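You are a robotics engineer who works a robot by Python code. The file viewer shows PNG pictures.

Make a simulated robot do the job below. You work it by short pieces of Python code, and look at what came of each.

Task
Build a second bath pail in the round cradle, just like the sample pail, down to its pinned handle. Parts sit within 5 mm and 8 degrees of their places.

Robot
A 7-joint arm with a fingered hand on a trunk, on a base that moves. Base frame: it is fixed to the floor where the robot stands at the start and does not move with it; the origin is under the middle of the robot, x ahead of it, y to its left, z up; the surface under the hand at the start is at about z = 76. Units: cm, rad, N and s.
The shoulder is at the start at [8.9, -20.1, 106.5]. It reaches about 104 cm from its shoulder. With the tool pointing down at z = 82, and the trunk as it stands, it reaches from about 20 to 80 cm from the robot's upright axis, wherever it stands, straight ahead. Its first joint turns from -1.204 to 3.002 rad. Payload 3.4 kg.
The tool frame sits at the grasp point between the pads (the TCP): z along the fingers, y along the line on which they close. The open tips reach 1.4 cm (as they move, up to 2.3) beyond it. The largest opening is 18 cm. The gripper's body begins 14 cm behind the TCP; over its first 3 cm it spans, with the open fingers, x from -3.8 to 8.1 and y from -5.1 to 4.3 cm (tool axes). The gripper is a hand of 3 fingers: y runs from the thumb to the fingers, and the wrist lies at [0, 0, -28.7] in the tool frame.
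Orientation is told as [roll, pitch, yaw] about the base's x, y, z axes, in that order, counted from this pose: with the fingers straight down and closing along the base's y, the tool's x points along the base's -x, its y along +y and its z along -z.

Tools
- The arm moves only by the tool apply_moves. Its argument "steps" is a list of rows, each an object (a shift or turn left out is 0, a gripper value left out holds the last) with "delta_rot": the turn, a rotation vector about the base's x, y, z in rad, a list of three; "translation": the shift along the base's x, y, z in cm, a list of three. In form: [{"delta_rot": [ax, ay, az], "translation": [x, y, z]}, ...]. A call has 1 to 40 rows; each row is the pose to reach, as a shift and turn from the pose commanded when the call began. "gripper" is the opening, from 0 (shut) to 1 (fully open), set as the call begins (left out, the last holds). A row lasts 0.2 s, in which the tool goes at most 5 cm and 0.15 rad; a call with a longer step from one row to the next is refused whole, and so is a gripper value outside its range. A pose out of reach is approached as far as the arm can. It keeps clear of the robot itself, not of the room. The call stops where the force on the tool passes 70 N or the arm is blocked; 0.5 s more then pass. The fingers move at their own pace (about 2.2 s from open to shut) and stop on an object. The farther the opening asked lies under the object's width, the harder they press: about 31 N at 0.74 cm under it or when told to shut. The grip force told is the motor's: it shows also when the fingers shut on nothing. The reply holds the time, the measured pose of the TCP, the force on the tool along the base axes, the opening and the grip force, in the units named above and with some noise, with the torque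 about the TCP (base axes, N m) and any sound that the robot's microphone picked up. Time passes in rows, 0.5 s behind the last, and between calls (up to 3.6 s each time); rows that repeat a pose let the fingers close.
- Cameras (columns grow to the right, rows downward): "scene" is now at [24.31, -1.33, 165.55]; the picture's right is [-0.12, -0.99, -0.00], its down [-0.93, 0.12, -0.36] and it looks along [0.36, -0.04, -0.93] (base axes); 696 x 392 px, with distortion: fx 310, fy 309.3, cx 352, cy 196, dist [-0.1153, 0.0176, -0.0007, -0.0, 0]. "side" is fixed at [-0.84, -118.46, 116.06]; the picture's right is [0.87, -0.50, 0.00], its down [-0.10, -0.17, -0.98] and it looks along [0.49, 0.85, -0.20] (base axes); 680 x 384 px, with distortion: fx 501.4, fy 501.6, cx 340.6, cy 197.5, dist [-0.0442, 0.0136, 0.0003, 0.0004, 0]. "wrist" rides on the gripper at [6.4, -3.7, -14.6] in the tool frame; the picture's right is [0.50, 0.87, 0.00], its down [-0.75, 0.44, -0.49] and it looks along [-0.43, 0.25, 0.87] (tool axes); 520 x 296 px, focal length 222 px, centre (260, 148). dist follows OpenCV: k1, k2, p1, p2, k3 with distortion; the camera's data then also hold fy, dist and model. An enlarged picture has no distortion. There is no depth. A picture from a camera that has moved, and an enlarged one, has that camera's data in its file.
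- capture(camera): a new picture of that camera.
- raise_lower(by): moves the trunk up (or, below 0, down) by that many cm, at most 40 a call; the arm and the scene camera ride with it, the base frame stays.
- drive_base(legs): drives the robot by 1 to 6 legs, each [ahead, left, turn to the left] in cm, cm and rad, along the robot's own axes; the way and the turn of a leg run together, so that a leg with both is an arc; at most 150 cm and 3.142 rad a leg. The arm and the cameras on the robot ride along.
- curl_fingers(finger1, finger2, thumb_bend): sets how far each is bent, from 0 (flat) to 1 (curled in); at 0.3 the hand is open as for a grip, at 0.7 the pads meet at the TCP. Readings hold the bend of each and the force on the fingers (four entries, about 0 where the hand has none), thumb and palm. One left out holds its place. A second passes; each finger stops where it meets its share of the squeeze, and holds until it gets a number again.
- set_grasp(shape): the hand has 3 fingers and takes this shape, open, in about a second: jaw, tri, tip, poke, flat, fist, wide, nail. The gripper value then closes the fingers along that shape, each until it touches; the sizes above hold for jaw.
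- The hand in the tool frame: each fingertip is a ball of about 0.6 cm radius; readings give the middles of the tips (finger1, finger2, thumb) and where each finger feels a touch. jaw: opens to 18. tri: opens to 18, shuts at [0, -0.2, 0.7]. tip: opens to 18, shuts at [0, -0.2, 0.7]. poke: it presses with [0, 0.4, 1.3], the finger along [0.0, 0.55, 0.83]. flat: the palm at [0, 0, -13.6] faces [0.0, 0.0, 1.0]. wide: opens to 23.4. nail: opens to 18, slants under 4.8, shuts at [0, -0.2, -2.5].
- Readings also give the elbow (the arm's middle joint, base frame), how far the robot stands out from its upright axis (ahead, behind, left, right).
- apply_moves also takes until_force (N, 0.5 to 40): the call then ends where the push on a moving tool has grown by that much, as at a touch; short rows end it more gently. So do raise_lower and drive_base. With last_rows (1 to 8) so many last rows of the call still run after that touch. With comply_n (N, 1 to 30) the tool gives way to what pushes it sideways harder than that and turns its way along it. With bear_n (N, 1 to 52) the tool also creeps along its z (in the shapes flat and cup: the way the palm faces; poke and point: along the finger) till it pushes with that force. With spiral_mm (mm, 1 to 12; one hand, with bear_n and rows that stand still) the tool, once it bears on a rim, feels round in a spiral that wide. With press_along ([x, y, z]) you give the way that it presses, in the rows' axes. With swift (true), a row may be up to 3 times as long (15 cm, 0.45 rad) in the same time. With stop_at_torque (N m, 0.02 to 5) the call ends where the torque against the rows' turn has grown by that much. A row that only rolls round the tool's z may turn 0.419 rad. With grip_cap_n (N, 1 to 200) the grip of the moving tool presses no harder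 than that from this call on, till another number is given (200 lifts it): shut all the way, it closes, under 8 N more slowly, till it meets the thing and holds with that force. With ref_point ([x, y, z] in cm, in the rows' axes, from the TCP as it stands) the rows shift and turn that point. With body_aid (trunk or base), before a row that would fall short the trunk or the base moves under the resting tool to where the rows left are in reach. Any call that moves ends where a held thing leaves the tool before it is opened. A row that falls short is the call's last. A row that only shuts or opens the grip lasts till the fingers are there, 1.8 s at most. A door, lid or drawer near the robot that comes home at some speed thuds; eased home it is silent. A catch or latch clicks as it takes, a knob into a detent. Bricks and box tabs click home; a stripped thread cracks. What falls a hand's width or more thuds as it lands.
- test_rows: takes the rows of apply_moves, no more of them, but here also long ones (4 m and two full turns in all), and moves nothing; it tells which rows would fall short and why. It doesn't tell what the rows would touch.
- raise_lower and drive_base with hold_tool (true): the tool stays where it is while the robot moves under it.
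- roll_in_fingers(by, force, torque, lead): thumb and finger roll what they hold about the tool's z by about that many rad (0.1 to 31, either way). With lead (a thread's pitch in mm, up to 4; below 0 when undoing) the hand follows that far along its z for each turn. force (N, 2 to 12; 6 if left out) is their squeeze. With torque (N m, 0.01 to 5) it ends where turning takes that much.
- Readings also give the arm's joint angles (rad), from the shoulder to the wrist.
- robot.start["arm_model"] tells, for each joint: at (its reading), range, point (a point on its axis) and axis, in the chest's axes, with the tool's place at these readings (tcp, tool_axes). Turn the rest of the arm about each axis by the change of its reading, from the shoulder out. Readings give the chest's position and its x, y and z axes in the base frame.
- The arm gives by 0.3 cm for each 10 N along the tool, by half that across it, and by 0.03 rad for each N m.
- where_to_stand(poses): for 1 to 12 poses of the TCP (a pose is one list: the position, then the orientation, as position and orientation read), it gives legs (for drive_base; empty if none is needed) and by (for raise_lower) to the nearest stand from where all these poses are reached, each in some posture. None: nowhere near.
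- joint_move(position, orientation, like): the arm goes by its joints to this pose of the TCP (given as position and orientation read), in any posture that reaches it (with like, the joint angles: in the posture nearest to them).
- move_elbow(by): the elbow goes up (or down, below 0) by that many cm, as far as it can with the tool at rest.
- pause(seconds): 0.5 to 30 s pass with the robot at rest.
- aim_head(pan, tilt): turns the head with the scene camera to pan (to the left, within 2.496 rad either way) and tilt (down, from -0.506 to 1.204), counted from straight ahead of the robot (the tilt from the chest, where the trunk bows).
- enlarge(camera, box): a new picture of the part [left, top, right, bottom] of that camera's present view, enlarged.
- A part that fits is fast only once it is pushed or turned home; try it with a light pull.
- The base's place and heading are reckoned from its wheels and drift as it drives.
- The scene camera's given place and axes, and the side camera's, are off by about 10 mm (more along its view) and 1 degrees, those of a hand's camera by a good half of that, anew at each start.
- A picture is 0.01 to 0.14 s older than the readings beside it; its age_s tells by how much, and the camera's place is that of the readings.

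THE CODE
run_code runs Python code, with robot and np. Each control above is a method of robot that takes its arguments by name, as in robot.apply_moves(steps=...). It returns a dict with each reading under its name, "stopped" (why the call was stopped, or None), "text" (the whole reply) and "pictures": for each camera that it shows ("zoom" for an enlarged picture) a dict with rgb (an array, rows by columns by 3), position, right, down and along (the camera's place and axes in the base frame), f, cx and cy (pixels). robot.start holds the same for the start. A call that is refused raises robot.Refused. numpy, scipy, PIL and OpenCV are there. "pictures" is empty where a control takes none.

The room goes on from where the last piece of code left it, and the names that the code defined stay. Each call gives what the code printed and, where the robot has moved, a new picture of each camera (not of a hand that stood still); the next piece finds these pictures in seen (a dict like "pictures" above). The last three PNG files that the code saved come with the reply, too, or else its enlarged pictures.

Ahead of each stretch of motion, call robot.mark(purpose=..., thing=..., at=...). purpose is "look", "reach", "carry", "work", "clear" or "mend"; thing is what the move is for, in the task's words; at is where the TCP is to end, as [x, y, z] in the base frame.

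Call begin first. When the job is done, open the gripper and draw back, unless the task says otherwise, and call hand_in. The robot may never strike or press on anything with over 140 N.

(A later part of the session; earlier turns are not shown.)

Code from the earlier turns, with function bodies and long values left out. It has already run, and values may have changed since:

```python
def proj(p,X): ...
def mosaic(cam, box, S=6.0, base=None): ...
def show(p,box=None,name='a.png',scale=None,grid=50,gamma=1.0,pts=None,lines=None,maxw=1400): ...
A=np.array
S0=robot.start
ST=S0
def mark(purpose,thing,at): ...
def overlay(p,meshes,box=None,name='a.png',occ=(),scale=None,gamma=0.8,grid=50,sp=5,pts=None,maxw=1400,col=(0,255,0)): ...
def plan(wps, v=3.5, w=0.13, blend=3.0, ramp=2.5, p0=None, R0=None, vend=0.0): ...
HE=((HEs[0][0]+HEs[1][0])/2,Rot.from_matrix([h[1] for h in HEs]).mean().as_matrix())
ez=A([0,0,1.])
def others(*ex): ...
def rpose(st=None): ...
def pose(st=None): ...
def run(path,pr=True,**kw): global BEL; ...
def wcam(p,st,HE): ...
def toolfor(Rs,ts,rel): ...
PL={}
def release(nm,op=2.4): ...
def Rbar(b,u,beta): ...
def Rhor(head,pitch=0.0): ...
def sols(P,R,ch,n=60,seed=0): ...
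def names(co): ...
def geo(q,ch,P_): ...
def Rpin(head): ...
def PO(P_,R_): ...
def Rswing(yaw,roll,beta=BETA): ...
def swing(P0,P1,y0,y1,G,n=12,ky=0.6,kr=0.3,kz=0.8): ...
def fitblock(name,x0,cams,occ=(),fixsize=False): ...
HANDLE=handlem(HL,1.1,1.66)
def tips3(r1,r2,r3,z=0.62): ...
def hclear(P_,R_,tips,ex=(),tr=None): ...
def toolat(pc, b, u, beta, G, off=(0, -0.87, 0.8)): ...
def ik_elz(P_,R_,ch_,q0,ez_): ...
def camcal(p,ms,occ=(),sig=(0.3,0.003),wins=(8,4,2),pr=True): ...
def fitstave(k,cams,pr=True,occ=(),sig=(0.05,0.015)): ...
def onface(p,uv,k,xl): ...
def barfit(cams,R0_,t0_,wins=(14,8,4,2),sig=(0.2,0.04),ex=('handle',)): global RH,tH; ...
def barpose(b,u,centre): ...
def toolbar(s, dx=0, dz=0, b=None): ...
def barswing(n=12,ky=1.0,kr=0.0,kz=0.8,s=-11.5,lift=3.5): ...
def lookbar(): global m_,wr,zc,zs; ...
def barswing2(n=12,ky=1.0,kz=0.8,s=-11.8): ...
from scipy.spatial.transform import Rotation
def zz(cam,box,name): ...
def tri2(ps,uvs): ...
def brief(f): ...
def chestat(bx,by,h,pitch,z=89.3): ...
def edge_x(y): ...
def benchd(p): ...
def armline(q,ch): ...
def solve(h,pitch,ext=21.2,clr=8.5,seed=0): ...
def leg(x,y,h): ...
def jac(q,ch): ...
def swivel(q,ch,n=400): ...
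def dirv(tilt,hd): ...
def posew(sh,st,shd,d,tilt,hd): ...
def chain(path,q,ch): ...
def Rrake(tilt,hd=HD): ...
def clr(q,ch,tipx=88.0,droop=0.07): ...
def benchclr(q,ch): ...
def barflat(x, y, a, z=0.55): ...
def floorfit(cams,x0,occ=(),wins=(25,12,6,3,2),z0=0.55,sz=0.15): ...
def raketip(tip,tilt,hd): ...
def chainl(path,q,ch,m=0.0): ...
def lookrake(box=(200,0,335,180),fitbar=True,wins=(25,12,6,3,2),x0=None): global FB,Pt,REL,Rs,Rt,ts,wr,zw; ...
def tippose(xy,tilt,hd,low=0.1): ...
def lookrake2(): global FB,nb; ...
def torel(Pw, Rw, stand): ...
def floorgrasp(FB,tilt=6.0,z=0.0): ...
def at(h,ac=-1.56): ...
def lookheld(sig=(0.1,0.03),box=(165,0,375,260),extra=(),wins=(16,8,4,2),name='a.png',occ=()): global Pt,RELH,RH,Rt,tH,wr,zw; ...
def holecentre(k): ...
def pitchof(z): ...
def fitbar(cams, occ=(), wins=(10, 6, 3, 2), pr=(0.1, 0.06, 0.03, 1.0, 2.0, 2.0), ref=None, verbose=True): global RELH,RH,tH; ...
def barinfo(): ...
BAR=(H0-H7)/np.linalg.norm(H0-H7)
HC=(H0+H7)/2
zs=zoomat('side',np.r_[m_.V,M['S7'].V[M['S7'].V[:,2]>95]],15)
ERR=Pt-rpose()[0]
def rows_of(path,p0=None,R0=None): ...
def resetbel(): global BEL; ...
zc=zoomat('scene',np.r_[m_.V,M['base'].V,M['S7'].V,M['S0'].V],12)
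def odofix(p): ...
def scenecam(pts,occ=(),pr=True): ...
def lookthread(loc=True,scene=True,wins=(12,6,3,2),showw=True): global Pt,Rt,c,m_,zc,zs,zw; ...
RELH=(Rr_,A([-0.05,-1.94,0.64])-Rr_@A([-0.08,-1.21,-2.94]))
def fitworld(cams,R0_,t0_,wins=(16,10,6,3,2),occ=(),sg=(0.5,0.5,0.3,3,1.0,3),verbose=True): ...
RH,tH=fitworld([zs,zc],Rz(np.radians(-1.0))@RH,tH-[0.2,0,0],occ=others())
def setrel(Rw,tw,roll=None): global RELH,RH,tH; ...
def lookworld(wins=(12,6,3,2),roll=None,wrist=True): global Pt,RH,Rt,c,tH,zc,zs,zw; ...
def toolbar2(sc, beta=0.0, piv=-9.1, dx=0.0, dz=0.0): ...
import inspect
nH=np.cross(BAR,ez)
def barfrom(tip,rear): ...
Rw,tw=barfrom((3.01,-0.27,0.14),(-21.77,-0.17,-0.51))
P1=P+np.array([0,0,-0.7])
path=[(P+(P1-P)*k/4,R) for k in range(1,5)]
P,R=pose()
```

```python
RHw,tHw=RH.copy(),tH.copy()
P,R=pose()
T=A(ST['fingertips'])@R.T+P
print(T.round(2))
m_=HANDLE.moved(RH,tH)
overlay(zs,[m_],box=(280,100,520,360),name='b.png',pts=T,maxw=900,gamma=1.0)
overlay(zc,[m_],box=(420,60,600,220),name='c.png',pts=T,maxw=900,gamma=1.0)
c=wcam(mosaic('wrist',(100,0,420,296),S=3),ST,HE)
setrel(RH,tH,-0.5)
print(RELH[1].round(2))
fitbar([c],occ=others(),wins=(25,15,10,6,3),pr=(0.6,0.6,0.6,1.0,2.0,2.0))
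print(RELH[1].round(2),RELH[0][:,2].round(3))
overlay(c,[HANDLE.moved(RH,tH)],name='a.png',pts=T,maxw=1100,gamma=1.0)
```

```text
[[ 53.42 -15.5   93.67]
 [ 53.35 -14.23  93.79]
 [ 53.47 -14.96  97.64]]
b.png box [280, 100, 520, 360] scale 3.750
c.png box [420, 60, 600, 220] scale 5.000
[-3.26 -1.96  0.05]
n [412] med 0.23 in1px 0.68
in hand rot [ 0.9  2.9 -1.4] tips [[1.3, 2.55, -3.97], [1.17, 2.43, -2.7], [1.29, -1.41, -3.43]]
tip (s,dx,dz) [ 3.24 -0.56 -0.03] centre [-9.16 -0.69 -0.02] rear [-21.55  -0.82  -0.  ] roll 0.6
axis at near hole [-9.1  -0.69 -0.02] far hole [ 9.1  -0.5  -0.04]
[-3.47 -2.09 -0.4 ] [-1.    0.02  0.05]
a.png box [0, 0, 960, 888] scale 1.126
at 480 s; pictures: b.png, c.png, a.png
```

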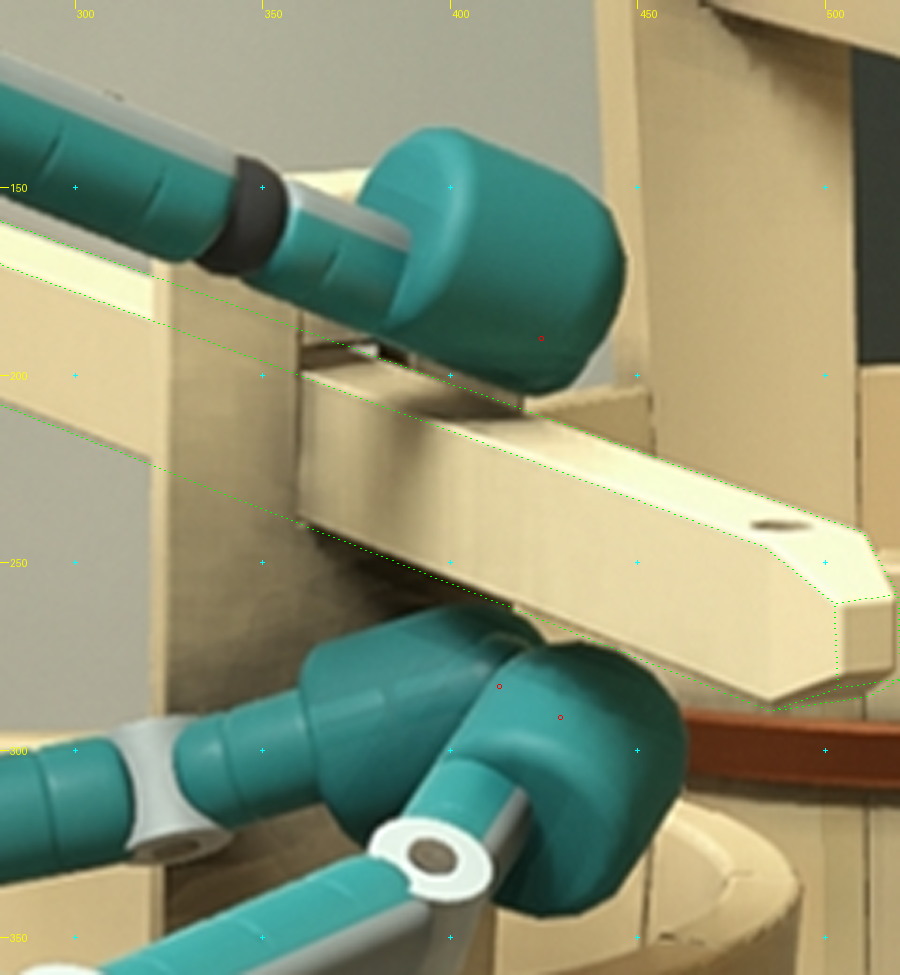

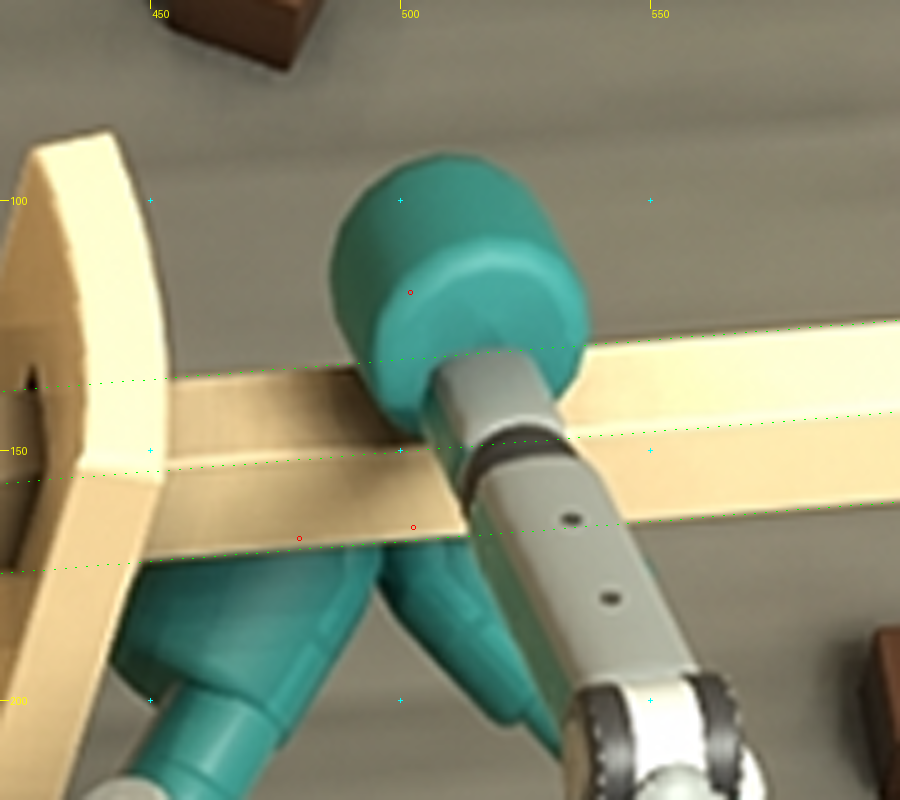

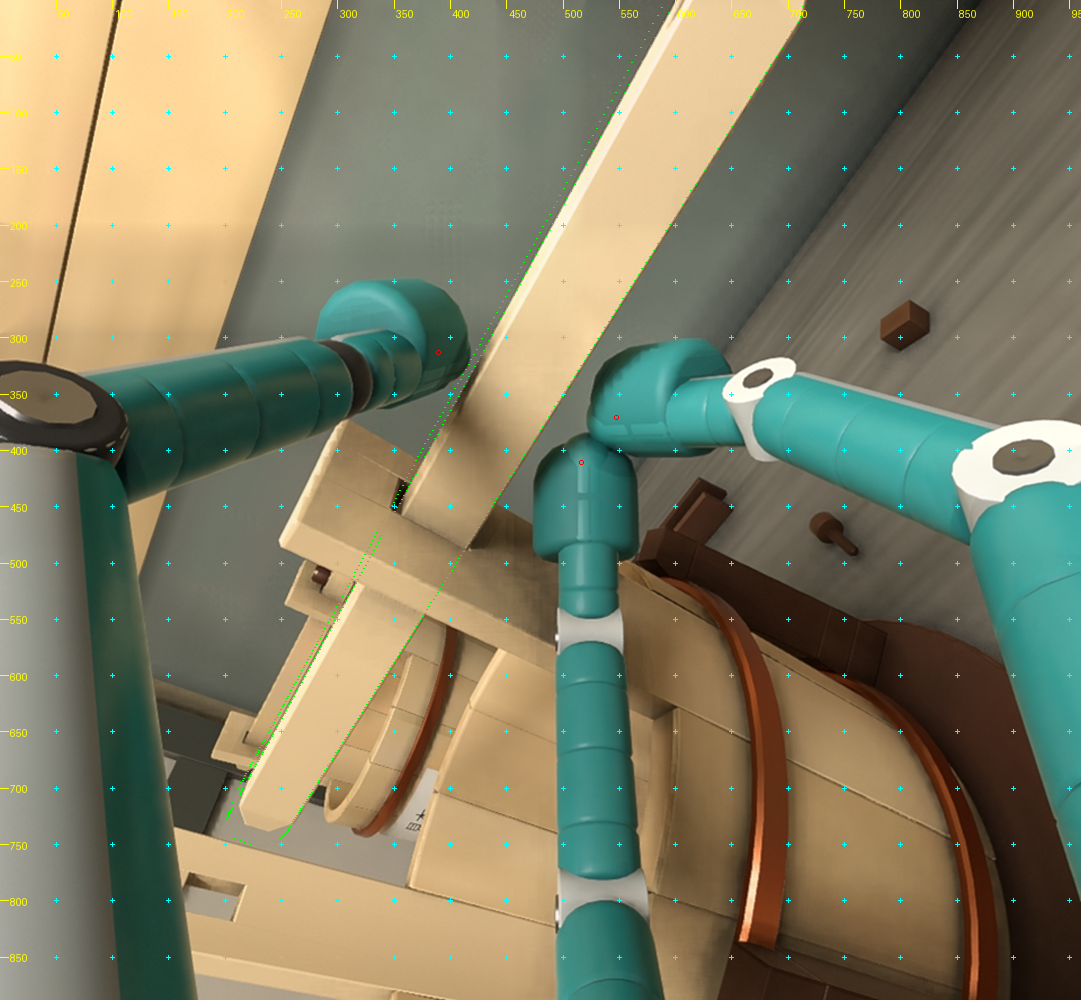

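```python
c=wcam(mosaic('wrist',(120,0,400,280),S=4),ST,HE)
res=[]
for dzt in (0.0,0.35,0.7,1.0):
    setrel(RHw+0,tHw+R[:,2]*dzt,-0.5)
    fitbar([c],occ=others(),wins=(10,6,4,3),pr=(0.4,0.4,0.4,1.0,1.0,1.0))
    print(dzt,RELH[1].round(2),RELH[0][:,2].round(3)); res.append((RH.copy(),tH.copy()))
overlay(c,[HANDLE.moved(*res[2])],name='a.png',pts=T,maxw=1100,gamma=1.0)
```

```text
n [419] med 0.12 in1px 0.95
in hand rot [ 1.5  2.5 -1.3] tips [[0.29, 2.31, -3.85], [0.17, 2.19, -2.58], [0.32, -1.65, -3.31]]
tip (s,dx,dz) [ 3.11  0.33 -0.27] centre [-9.29  0.27 -0.26] rear [-21.69   0.21  -0.26] roll 0.1
axis at near hole [-9.1   0.27 -0.26] far hole [ 9.1   0.36 -0.27]
0.0 [-3.29 -1.87  0.56] [-1.    0.02  0.04]
n [424] med 0.13 in1px 0.94
in hand rot [ 1.5  2.5 -1.3] tips [[0.28, 2.31, -3.85], [0.16, 2.19, -2.58], [0.31, -1.65, -3.31]]
tip (s,dx,dz) [ 3.1   0.34 -0.27] centre [-9.29  0.28 -0.27] rear [-21.69   0.22  -0.26] roll 0.0
axis at near hole [-9.1   0.28 -0.27] far hole [ 9.1   0.36 -0.27]
0.35 [-3.29 -1.87  0.57] [-1.    0.02  0.04]
n [432] med 0.12 in1px 0.92
in hand rot [ 1.6  2.5 -1.3] tips [[0.26, 2.31, -3.84], [0.14, 2.19, -2.58], [0.3, -1.65, -3.3]]
tip (s,dx,dz) [ 3.1   0.35 -0.27] centre [-9.3   0.29 -0.27] rear [-21.69   0.23  -0.27] roll -0.1
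axis at near hole [-9.1   0.29 -0.27] far hole [ 9.1   0.38 -0.27]
0.7 [-3.28 -1.87  0.58] [-1.    0.02  0.04]
n [440] med 0.12 in1px 0.90
in hand rot [ 1.7  2.6 -1.3] tips [[0.24, 2.31, -3.84], [0.12, 2.18, -2.58], [0.28, -1.66, -3.3]]
tip (s,dx,dz) [ 3.1   0.38 -0.28] centre [-9.3   0.31 -0.27] rear [-21.69   0.24  -0.27] roll -0.2
axis at near hole [-9.1   0.31 -0.27] far hole [ 9.1   0.41 -0.28]
1.0 [-3.28 -1.86  0.6 ] [-1.    0.02  0.04]
a.png box [0, 0, 1120, 1120] scale 0.893
at 480 s; pictures: a.png
```

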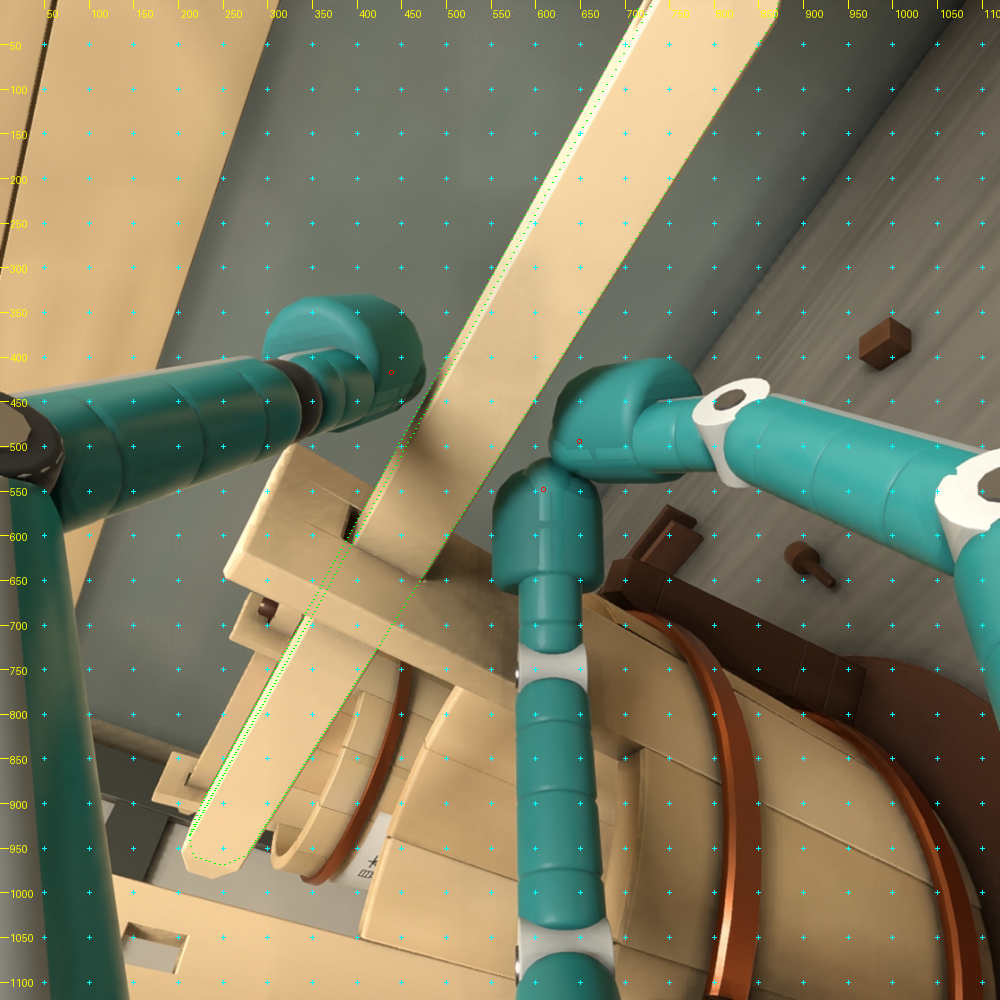

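```python
dE=np.array([-0.45,-0.28,0.08])
ERR=ERR+dE
BEL=(pose()[0]+dE,pose()[1])
setrel(RHw,tHw,-0.5)
P,R=pose(); print(P,rpose()[0]+ERR,RELH[1].round(2))
# wanted tool attitude: x along -BAR, y down, z across the bar
RG=np.stack([-BAR,-ez,np.cross(-BAR,-ez)],1); print(RG.round(3), np.degrees(Rotation.from_matrix(RG@R.T).as_rotvec()).round(1))
def onbar(s): return tH+RH[:,2]*(s-(tH-HC)@BAR)/(RH[:,2]@BAR)
Pg=onbar(-4.7)-RG@np.array([0,-1.25,0.6]); print(Pg)
zt=RG[:,2]
wps=[(P-R[:,2]*5.0+ez*0.45,R),(Pg-zt*5.0,RG),(Pg,RG)]
path=plan(wps,v=1.6,blend=1.6,ramp=1.5)
print(len(path))
for p_,R_ in path:
    print((p_-HC).round(2),hclear(p_,R_,A(ST['fingertips'])))
print(robot.test_rows(steps=rows_of(path))['text'][:600])
```

```text
[ 52.24 -15.17  94.14] [ 52.18 -14.92  94.12] [-3.54 -1.89  0.5 ]
[[-0.04 -0.    1.  ]
 [-1.   -0.   -0.04]
 [-0.   -1.    0.  ]] [-1.4 -1.5 -2.3]
[52.35 -7.01 94.86]
13
[ -1.72 -12.82  -2.05] (np.float64(0.76), 'S7', np.float64(13.83))
[ -3.11 -12.82  -1.88] (np.float64(1.77), 'S7', np.float64(13.99))
[ -4.62 -12.82  -1.71] (np.float64(2.71), 'S7', np.float64(14.17))
[ -6.   -12.44  -1.54] (np.float64(3.31), 'S7', np.float64(14.32))
[ -6.12 -10.94  -1.5 ] (np.float64(2.55), 'S7', np.float64(14.29))
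[-6.09 -9.43 -1.47] (np.float64(2.11), 'S7', np.float64(14.25))
[-6.07 -7.91 -1.45] (np.float64(2.26), 'S7', np.float64(14.19))
[-6.05 -6.4  -1.42] (np.float64(2.64), 'S7', np.float64(14.14))
[-5.91 -4.9  -1.4 ] (np.float64(2.53), 'S4', np.float64(14.08))
[-4.53 -4.53 -1.39] (np.float64(2.14), 'S4', np.float64(14.06))
[-3.01 -4.59 -1.39] (np.float64(1.64), 'S7', np.float64(14.06))
[-1.61 -4.64 -1.39] (np.float64(0.71), 'S7', np.float64(14.06))
[-1.03 -4.66 -1.39] (np.float64(0.2), 'S7', np.float64(14.06))
every row is in reach
fingertips at the last pose, as now bent (base frame): [[53.6, -6.2, 94.4], [53.6, -5.0, 94.4], [53.6, -5.6, 98.3]]
at 480 s; pictures: scene, wrist, side
```

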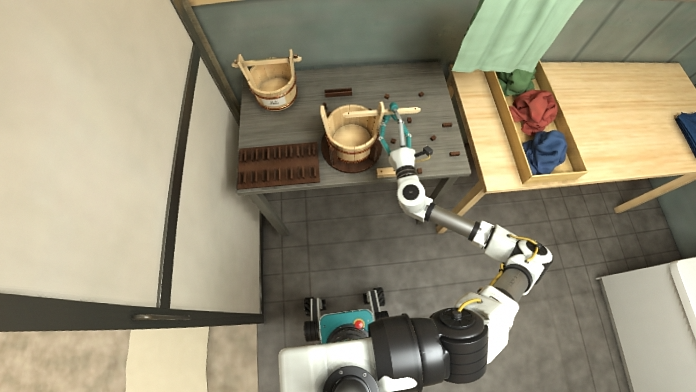

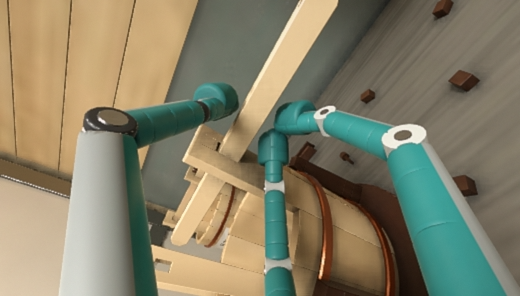

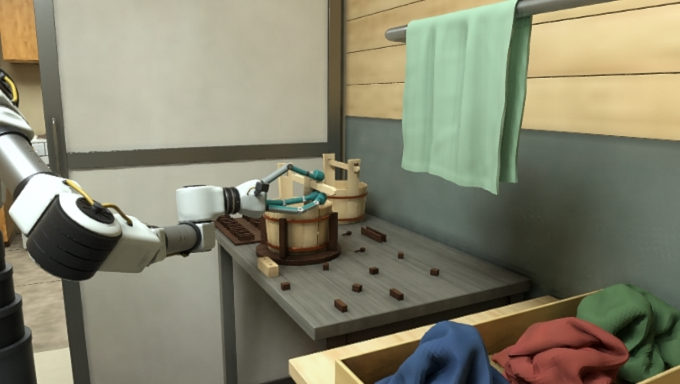

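```python
Pg=onbar(-4.4)-RG@np.array([0,-1.25,0.6])
wps=[(P-R[:,2]*4.6+ez*0.45,R),(Pg-zt*4.6,RG),(Pg-zt*0.0,RG)]
path=plan(wps,v=1.5,blend=1.6,ramp=2.5)
print([float(hclear(p_,R_,A(ST['fingertips']))[0]) for p_,R_ in path])
mark('reach','handle',Pg)
r=run(path)
P,R=pose()
setrel(RHw,tHw,-0.5)
lookworld(wins=(6,3,2),wrist=False)
RHw,tHw=RH.copy(),tH.copy()
setrel(RHw,tHw,-0.5); print(RELH[1].round(2))
c=wcam(mosaic('wrist',(120,0,400,280),S=4),ST,HE)
fitbar([c],occ=others(),wins=(12,8,5,3),pr=(0.4,0.4,0.4,1.0,1.0,1.0))
print(RELH[1].round(2),RELH[0][:,2].round(3))
overlay(c,[HANDLE.moved(RH,tH)],name='a.png',maxw=1100,gamma=1.0)
```

```text
[0.6, 1.33, 2.22, 3.04, 2.46, 1.8, 1.82, 2.07, 2.5, 2.31, 1.98, 1.4, 0.66, 0.37]
t 483.8 stop None 
 pos [53.06, -5.15, 94.74] ori [-1.573, 0.0, 1.55] F [-0.4, -0.7, 0.8] M [0.0, 0.02, 0.0] w 2.43 gf 0.1 
 tips [[0.62, 0.35, 0.74], [-0.65, 0.26, 0.67], [-0.01, -3.6, 0.69]] ff [0.0, 0.0, 0.0, 0.0, 0.0, 0.0] 
 q [0.724, 0.742, -1.206, 1.923, -0.768, -1.11, -1.489] elbow [5.36, -34.67, 93.06]
 extra {"joints allow a turn about the tool's z of": [4.189, -2.269]}
n [172, 293] med 0.24 in1px 0.92
tip (s,dx,dz) [ 3.06 -0.26 -0.1 ] centre [-9.34 -0.25 -0.17] rear [-21.73  -0.23  -0.24] roll -3.0
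axis at near hole [-9.1  -0.25 -0.17] far hole [ 9.1  -0.27 -0.07]
b.png box [0, 0, 680, 385] scale 1.912
c.png box [37, 56, 706, 220] scale 1.943
[ 4.94 -1.22  0.61]
n [358] med 0.27 in1px 0.94
in hand rot [ 3.1 -0.1  0.2] tips [[-0.39, 1.58, 3.95], [-0.46, 1.49, 5.22], [-0.23, -2.37, 4.59]]
tip (s,dx,dz) [ 3.42  0.18 -0.12] centre [-8.97  0.2  -0.15] rear [-21.37   0.22  -0.19] roll -3.1
axis at near hole [-9.1   0.2  -0.15] far hole [ 9.1   0.17 -0.1 ]
[ 4.57 -1.23  1.05] [-1. -0. -0.]
a.png box [0, 0, 1120, 1120] scale 0.893
at 484 s; pictures: scene, wrist, side, b.png, c.png, a.png
```

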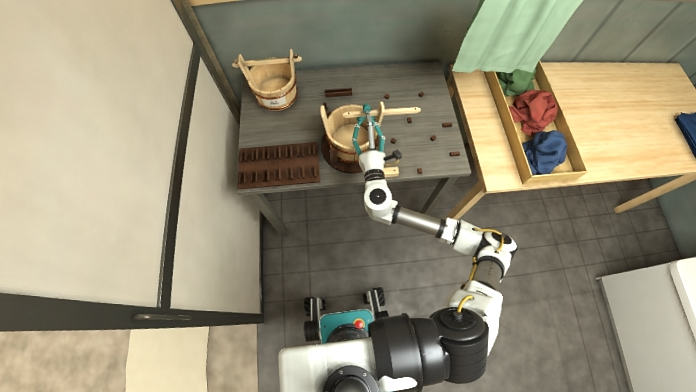

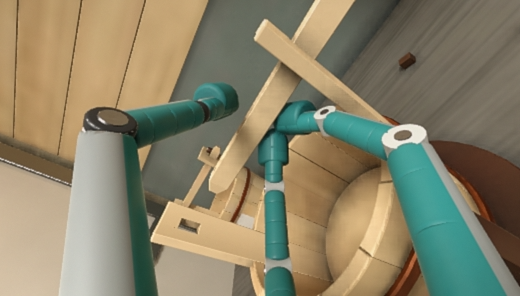

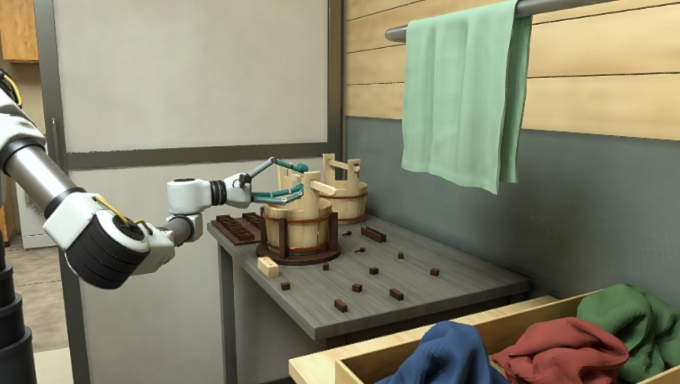

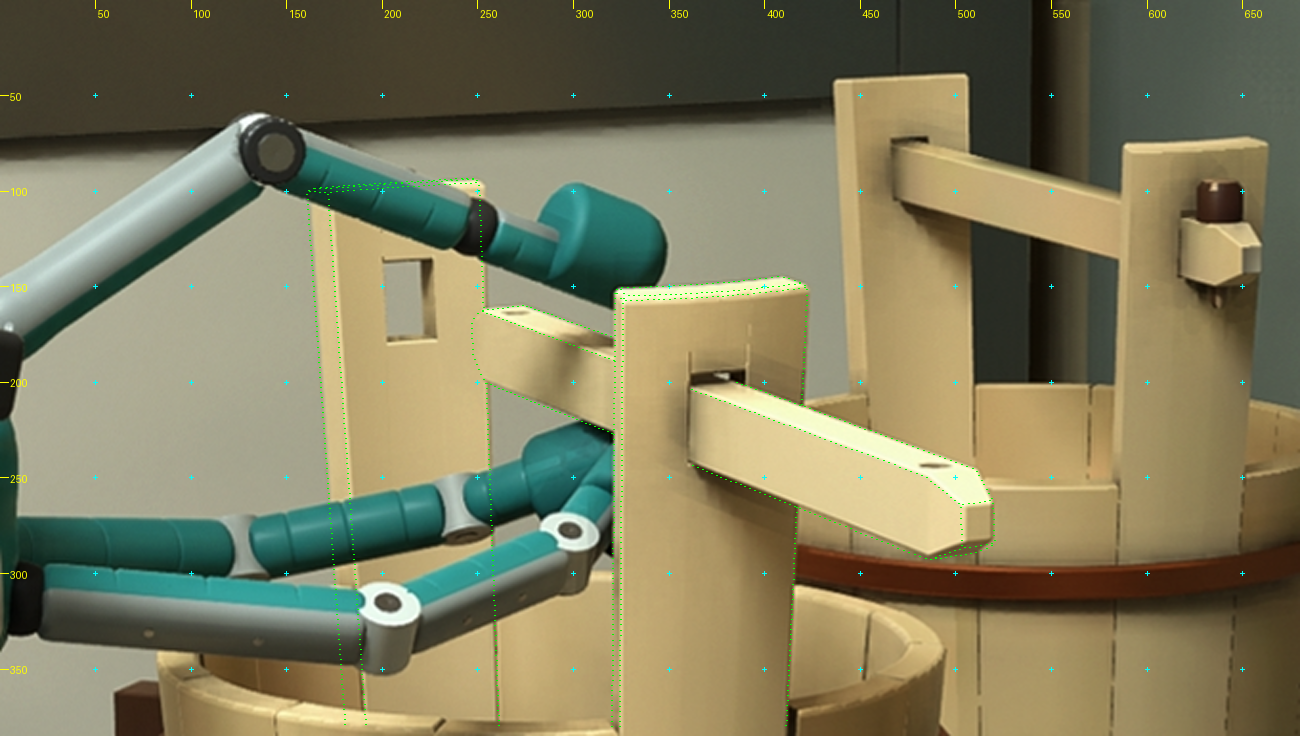

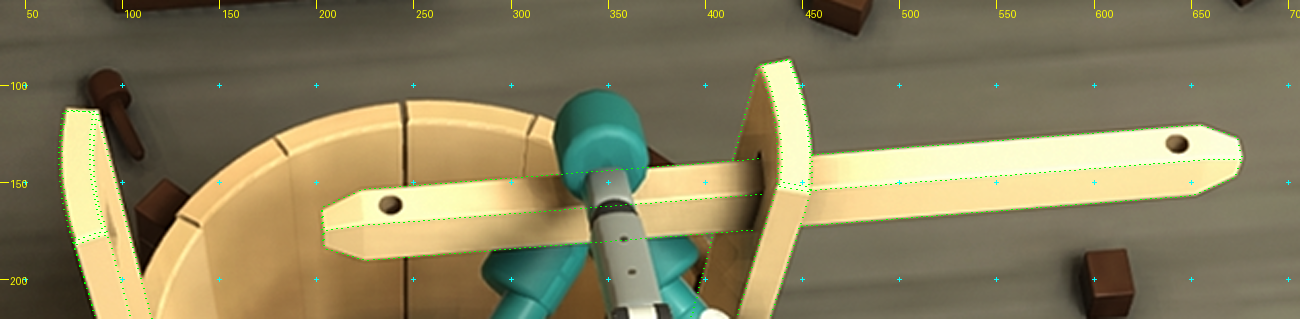

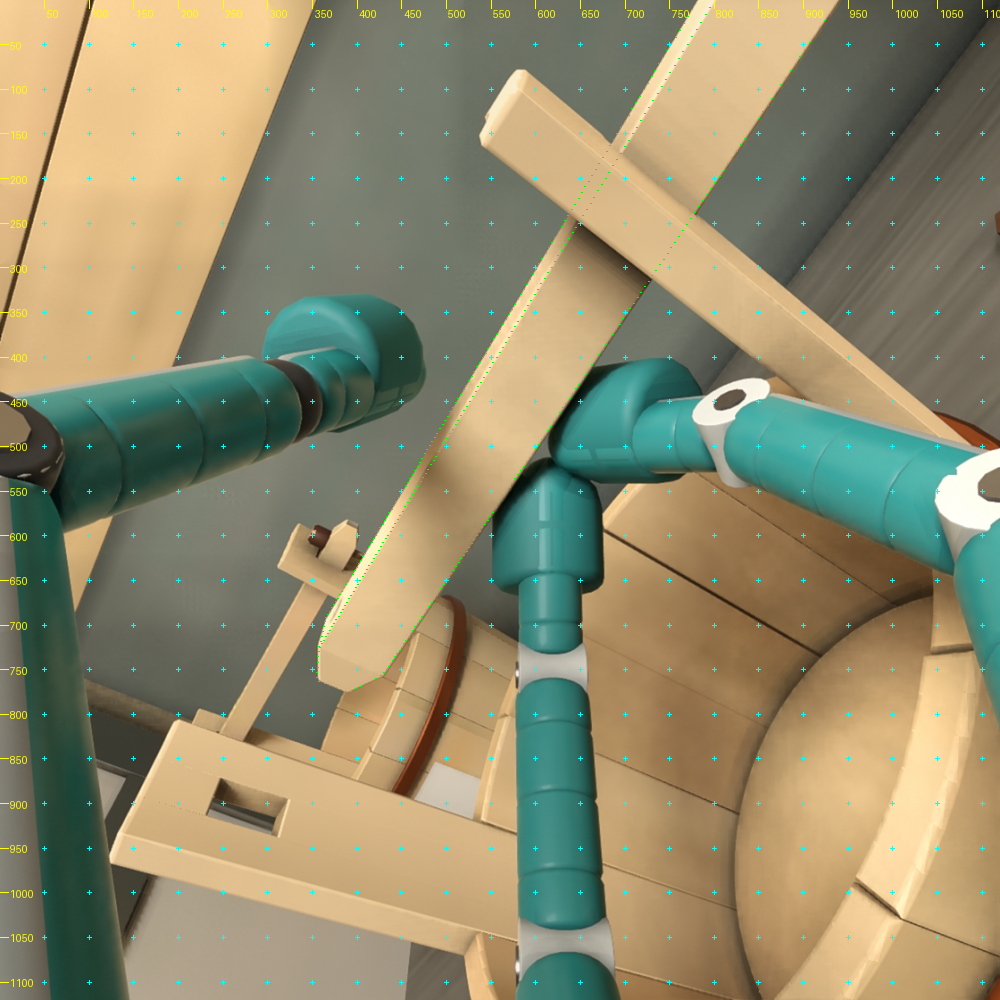

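```python
for roll in (0.0,-1.0):
    setrel(RHw,tHw,roll)
    fitbar([c],occ=others(),wins=(12,8,5,3),pr=(0.4,0.4,0.4,0.1,0.3,0.3))
    print(RELH[1].round(2),RELH[0][:,2].round(3))
    setrel(RHw,tHw,roll)
    fitbar([c],occ=others(),wins=(12,8,5,3),pr=(0.4,0.4,0.4,0.3,0.3,0.02))
    print(RELH[1].round(2),RELH[0][:,2].round(3))
P,R=pose()
T=A(ST['fingertips'])@R.T+P
m_=HANDLE.moved(RHw,tHw)
overlay(zs,[m_],box=(190,70,430,330),name='b.png',pts=T,maxw=900,gamma=1.0)
overlay(zc,[m_],box=(265,70,445,230),name='c.png',pts=T,maxw=900,gamma=1.0)
```

```text
n [344] med 0.17 in1px 0.88
in hand rot [-0.  -0.1  0.2] tips [[0.02, 1.67, 4.24], [-0.05, 1.58, 5.51], [-0.03, -2.28, 4.89]]
tip (s,dx,dz) [ 3.13 -0.14 -0.04] centre [-9.27 -0.13 -0.08] rear [-21.67  -0.11  -0.12] roll 0.0
axis at near hole [-9.1  -0.13 -0.08] far hole [ 9.1  -0.15 -0.03]
[ 4.87 -1.31  0.73] [-1. -0. -0.]
n [337] med 0.29 in1px 0.90
in hand rot [-0.  -0.4  0.3] tips [[0.02, 1.67, 4.28], [-0.04, 1.59, 5.56], [-0.02, -2.28, 4.94]]
tip (s,dx,dz) [ 3.08 -0.2  -0.02] centre [-9.31 -0.1  -0.09] rear [-21.71  -0.01  -0.16] roll 0.0
axis at near hole [-9.1  -0.1  -0.09] far hole [ 9.1  -0.24  0.01]
[ 4.91 -1.3   0.75] [-1.   -0.01 -0.01]
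n [368] med 0.26 in1px 0.78
in hand rot [ 1.  -0.1  0.2] tips [[-0.09, 1.65, 4.16], [-0.16, 1.56, 5.43], [-0.08, -2.3, 4.8]]
tip (s,dx,dz) [ 3.21 -0.06 -0.06] centre [-9.19 -0.04 -0.1 ] rear [-21.58  -0.03  -0.13] roll -1.0
axis at near hole [-9.1  -0.04 -0.1 ] far hole [ 9.1  -0.06 -0.05]
[ 4.79 -1.29  0.81] [-1. -0. -0.]
n [369] med 0.45 in1px 0.70
in hand rot [ 1.  -0.4  0.3] tips [[-0.12, 1.64, 4.17], [-0.18, 1.56, 5.45], [-0.1, -2.31, 4.83]]
tip (s,dx,dz) [ 3.19 -0.08 -0.05] centre [-9.2   0.01 -0.12] rear [-21.6    0.1   -0.18] roll -1.0
axis at near hole [-9.1   0.01 -0.11] far hole [ 9.1  -0.12 -0.02]
[ 4.8  -1.27  0.86] [-1.   -0.01 -0.01]
b.png box [190, 70, 430, 330] scale 3.750
c.png box [265, 70, 445, 230] scale 5.000
at 484 s; pictures: b.png, c.png
```

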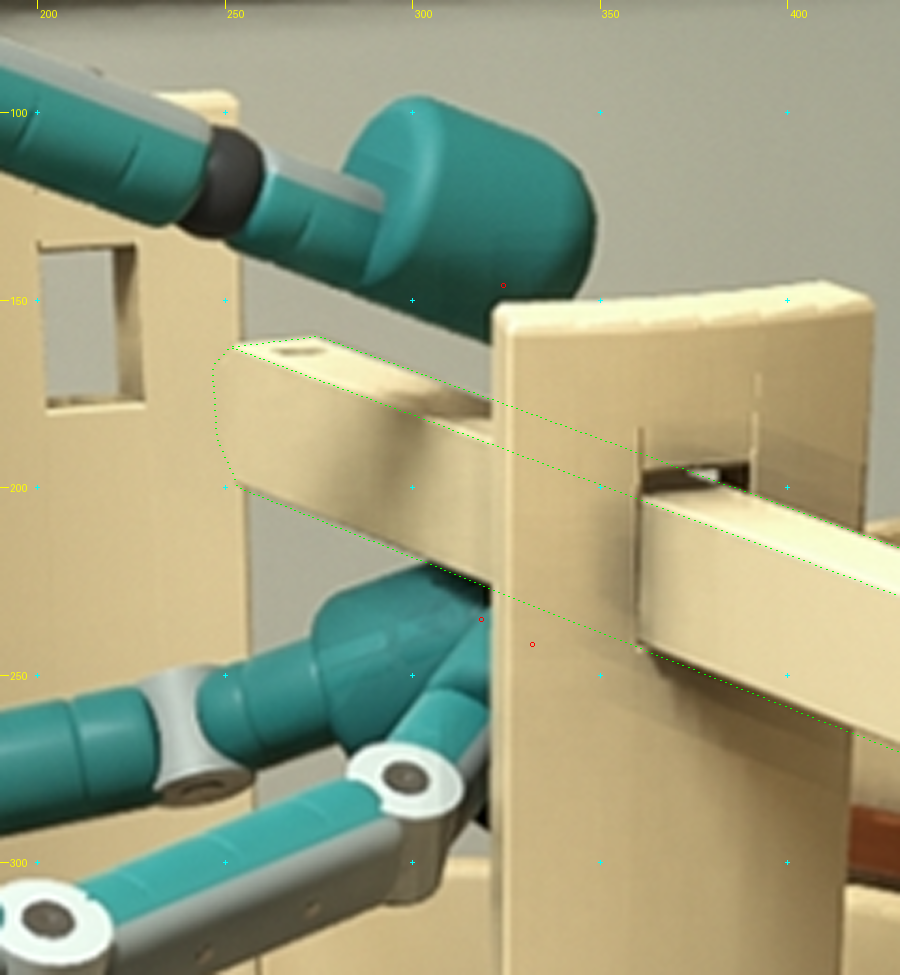

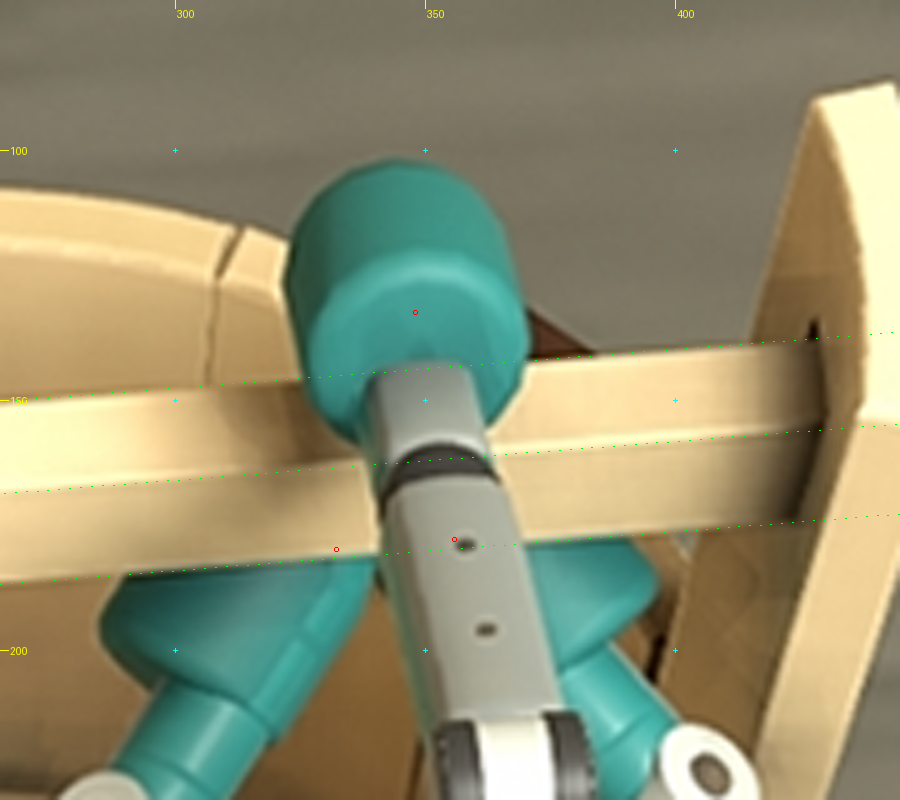

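```python
P,R=pose()
P1=P+ez*0.36
mark('reach','handle',P1)
r=run([(P+ez*0.2,R),(P1,R),(P1,R),(P1,R),(P1,R)],gripper=0.7/23.4,grip_cap_n=7)
setrel(RHw,tHw,0.0)
lookworld(wins=(8,5,3,2),wrist=True)
RHw,tHw=RH.copy(),tH.copy()
setrel(RHw,tHw,0.0); print(RELH[1].round(2),RELH[0][:,2].round(3))
```

```text
t 485.0 stop None 
 pos [52.99, -5.27, 95.13] ori [-1.573, 0.0, 1.55] F [1.1, -0.5, -1.0] M [0.02, 0.0, 0.0] w 1.73 gf 6.8 
 tips [[0.52, 0.45, 0.57], [-0.47, 0.45, 0.6], [0.02, -2.16, 0.74]] ff [0.0, 0.0, 0.0, 0.0, 6.7, 0.0] 
 q [0.73, 0.745, -1.203, 1.932, -0.759, -1.112, -1.497] elbow [5.59, -35.03, 92.9]
 extra {'mean force': [-0.02, 0.07, 0.15], 'touch': [None, None, [-0.02, -1.78, 0.84]], "joints allow a turn about the tool's z of": [4.189, -2.269]}
n [149, 290] med 0.20 in1px 0.93
tip (s,dx,dz) [ 3.02 -0.07 -0.23] centre [-9.37 -0.24 -0.13] rear [-21.77  -0.42  -0.04] roll -2.2
axis at near hole [-9.1  -0.24 -0.14] far hole [ 9.1   0.01 -0.27]
b.png box [0, 0, 681, 385] scale 1.909
c.png box [37, 56, 707, 218] scale 1.940
a.png box [0, 0, 1300, 740] scale 1.000
[ 4.97 -0.89  0.61] [-1.    0.01  0.01]
at 485 s; pictures: scene, wrist, side, b.png, c.png, a.png
```

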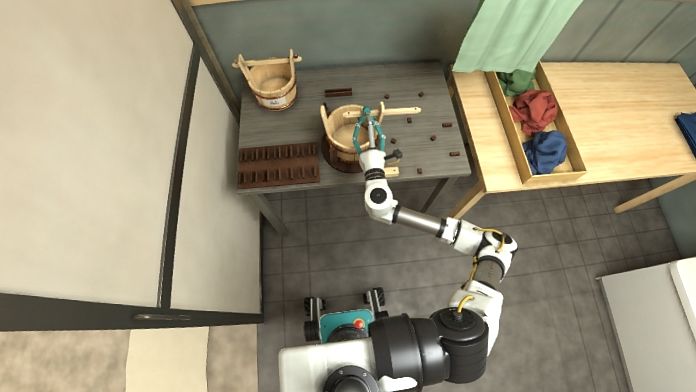

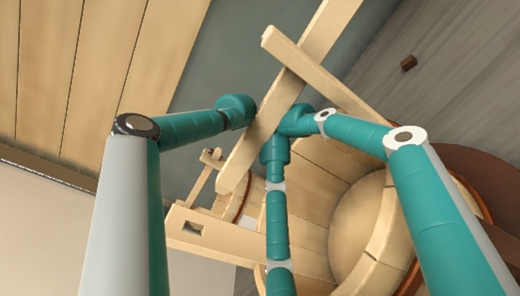

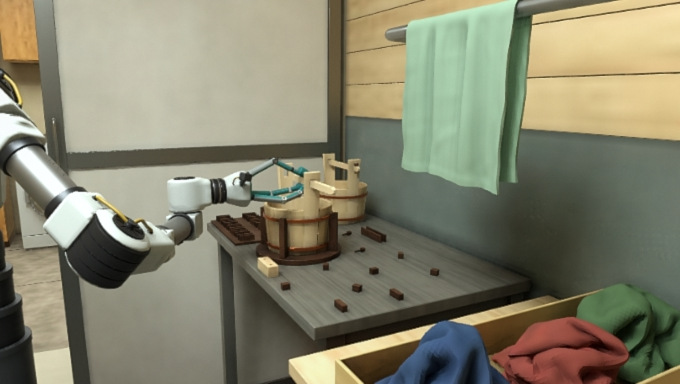

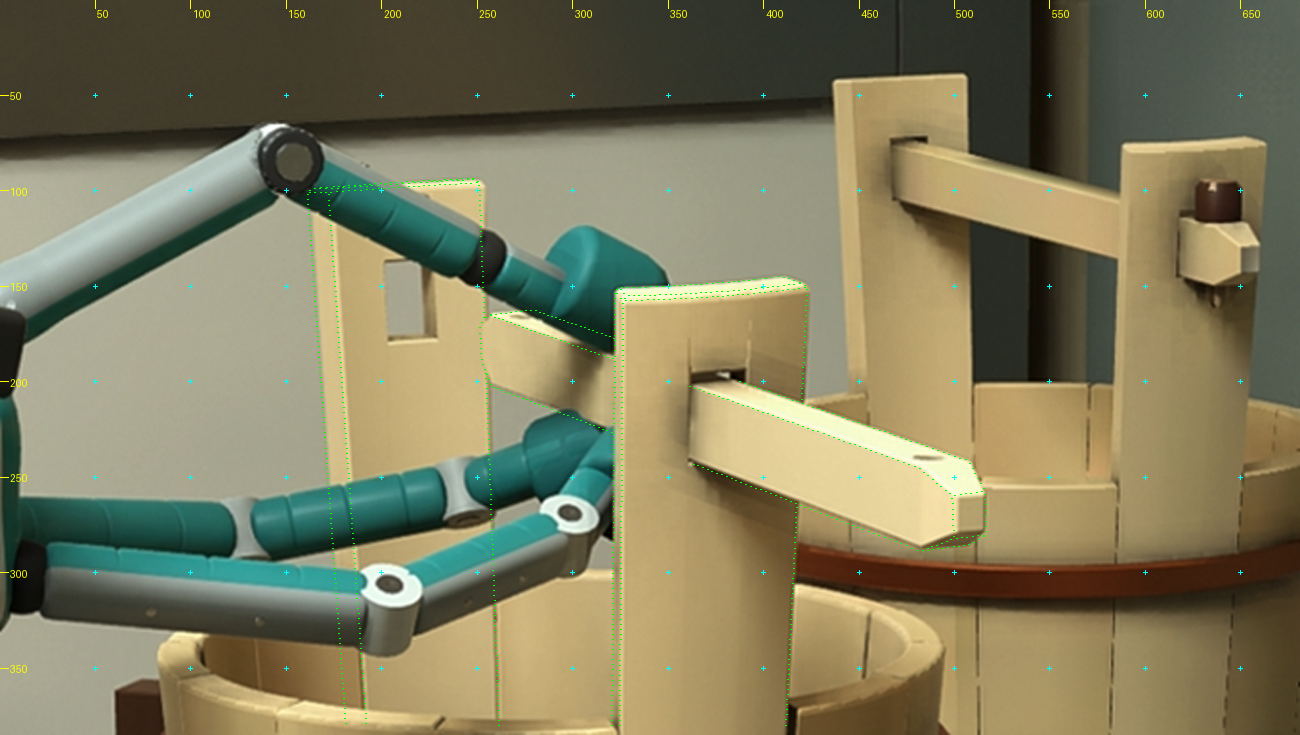

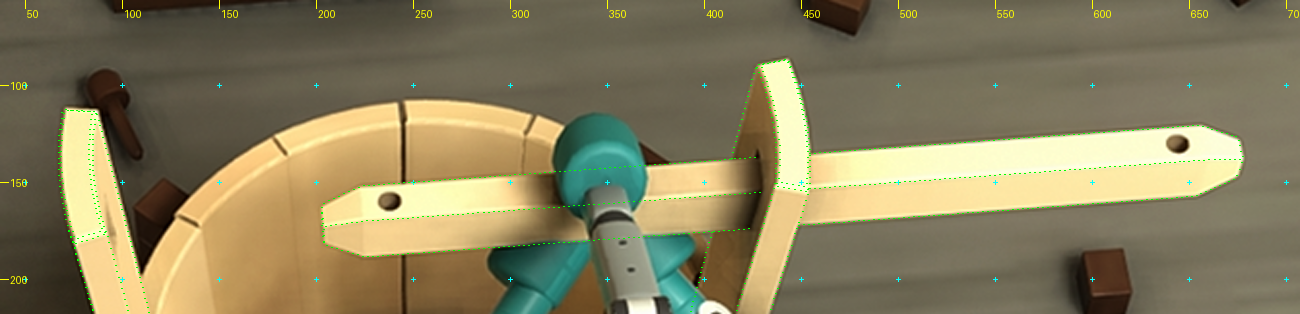

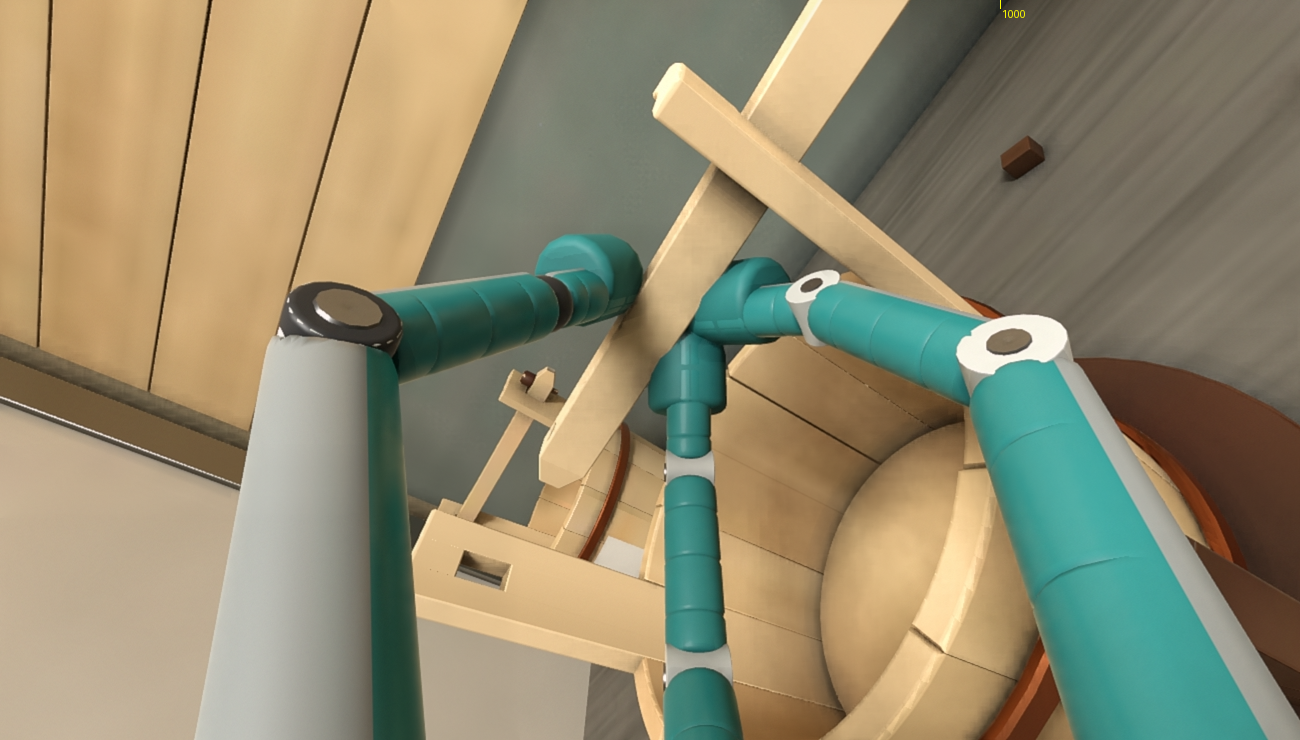

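```python
f3=lambda X: np.array([(X-HC)@BAR,(X-HC)@nH,(X-HC)[2]]).round(2)
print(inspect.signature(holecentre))
try:
    print(f3(holecentre(S7)),f3(holecentre(S0)))
except Exception as e: print(e, brief(holecentre))
def lineof(near,far):
    a=HC+BAR*-9.1+nH*near[0]+ez*near[1]; b=HC+BAR*9.1+nH*far[0]+ez*far[1]
    d=(b-a)/np.linalg.norm(b-a); return a,d
def toolline(sc,near,far):
    a,d=lineof(near,far)
    return toolfor(barpose(d,ez,a+d*(sc+9.1)),RELH)
P,R=pose()
for sc in (-9.37,-4.9,0):
    p_,R_=toolline(sc,(-0.24,-0.05),(0.0,-0.05))
    print(sc,(p_-P).round(2),np.degrees(Rotation.from_matrix(R_@R.T).as_rotvec()).round(2),hclear(p_,R_,A(ST['fingertips'])))
```

```text
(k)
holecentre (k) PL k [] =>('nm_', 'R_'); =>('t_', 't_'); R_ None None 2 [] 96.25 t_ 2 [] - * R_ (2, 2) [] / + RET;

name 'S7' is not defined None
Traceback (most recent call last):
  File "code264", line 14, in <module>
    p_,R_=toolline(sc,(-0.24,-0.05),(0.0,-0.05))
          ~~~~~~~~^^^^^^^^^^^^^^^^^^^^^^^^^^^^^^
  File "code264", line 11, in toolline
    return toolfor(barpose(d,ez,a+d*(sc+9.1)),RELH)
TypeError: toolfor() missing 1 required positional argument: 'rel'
at 485 s; pictures: none, as the robot has not moved
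```

```python
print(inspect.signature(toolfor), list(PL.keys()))
for k in (7,0):
    try: print(k,f3(holecentre(k)))
    except Exception as e: print(k,repr(e))
def toolline(sc,near,far):
    a,d=lineof(near,far)
    return toolfor(*barpose(d,ez,a+d*(sc+9.1)),RELH)
P,R=pose()
for sc in (-9.37,-4.9,0):
    p_,R_=toolline(sc,(-0.24,-0.05),(0.0,-0.05))
    print(sc,(p_-P).round(2),np.degrees(Rotation.from_matrix(R_@R.T).as_rotvec()).round(2),hclear(p_,R_,A(ST['fingertips'])))
```

```text
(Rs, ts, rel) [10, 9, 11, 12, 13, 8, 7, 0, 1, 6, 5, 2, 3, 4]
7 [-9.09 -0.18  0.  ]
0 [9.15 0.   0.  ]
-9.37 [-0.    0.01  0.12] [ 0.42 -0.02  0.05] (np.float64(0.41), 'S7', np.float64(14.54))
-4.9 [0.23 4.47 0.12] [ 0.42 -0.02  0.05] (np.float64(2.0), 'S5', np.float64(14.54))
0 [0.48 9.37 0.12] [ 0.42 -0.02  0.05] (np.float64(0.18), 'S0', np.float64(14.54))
at 485 s; pictures: none, as the robot has not moved
```

```python
near,far=(-0.22,-0.06),(-0.03,-0.06)
w0=toolline(-9.2,near,far); w1=toolline(-4.9,near,far)
path=[w0]+[toolline(s_,near,far) for s_ in (-8.7,-7.9,-7.0,-6.1,-5.4,-5.0,-4.9)]
mark('carry','handle',w1[0])
r=run(path,grip_cap_n=11)
lookworld(wins=(8,5,3,2),wrist=True)
RHw,tHw=RH.copy(),tH.copy()
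setrel(RHw,tHw,0.0); print(RELH[1].round(2),RELH[0][:,2].round(3))
```

```text
t 487.1 stop None 
 pos [53.17, -0.83, 95.24] ori [-1.571, -0.007, 1.556] F [-0.6, -1.1, -0.1] M [-0.02, 0.01, -0.01] w 1.77 gf 10.7 
 tips [[0.33, 0.39, 0.59], [-0.37, 0.38, 0.61], [0.01, -1.99, 0.54]] ff [0.0, 0.0, 0.0, 0.0, 10.6, 0.0] 
 q [0.749, 0.634, -1.222, 1.897, -0.759, -1.159, -1.55] elbow [7.4, -31.6, 91.63]
 extra {'touch': [None, None, [-0.03, -1.6, 0.69]], "joints allow a turn about the tool's z of": [3.84, -2.269]}
n [109, 283] med 0.25 in1px 0.92
tip (s,dx,dz) [ 7.48  0.09 -0.27] centre [-4.92 -0.1  -0.01] rear [-17.31  -0.29   0.25] roll -3.0
axis at near hole [-9.1  -0.16  0.08] far hole [ 9.1   0.11 -0.3 ]
b.png box [0, 0, 681, 385] scale 1.909
c.png box [41, 54, 628, 220] scale 2.215
a.png box [0, 0, 1300, 740] scale 1.000
[ 4.99 -0.94  0.68] [-1.    0.03  0.02]
at 487 s; pictures: scene, wrist, side, b.png, c.png, a.png
```

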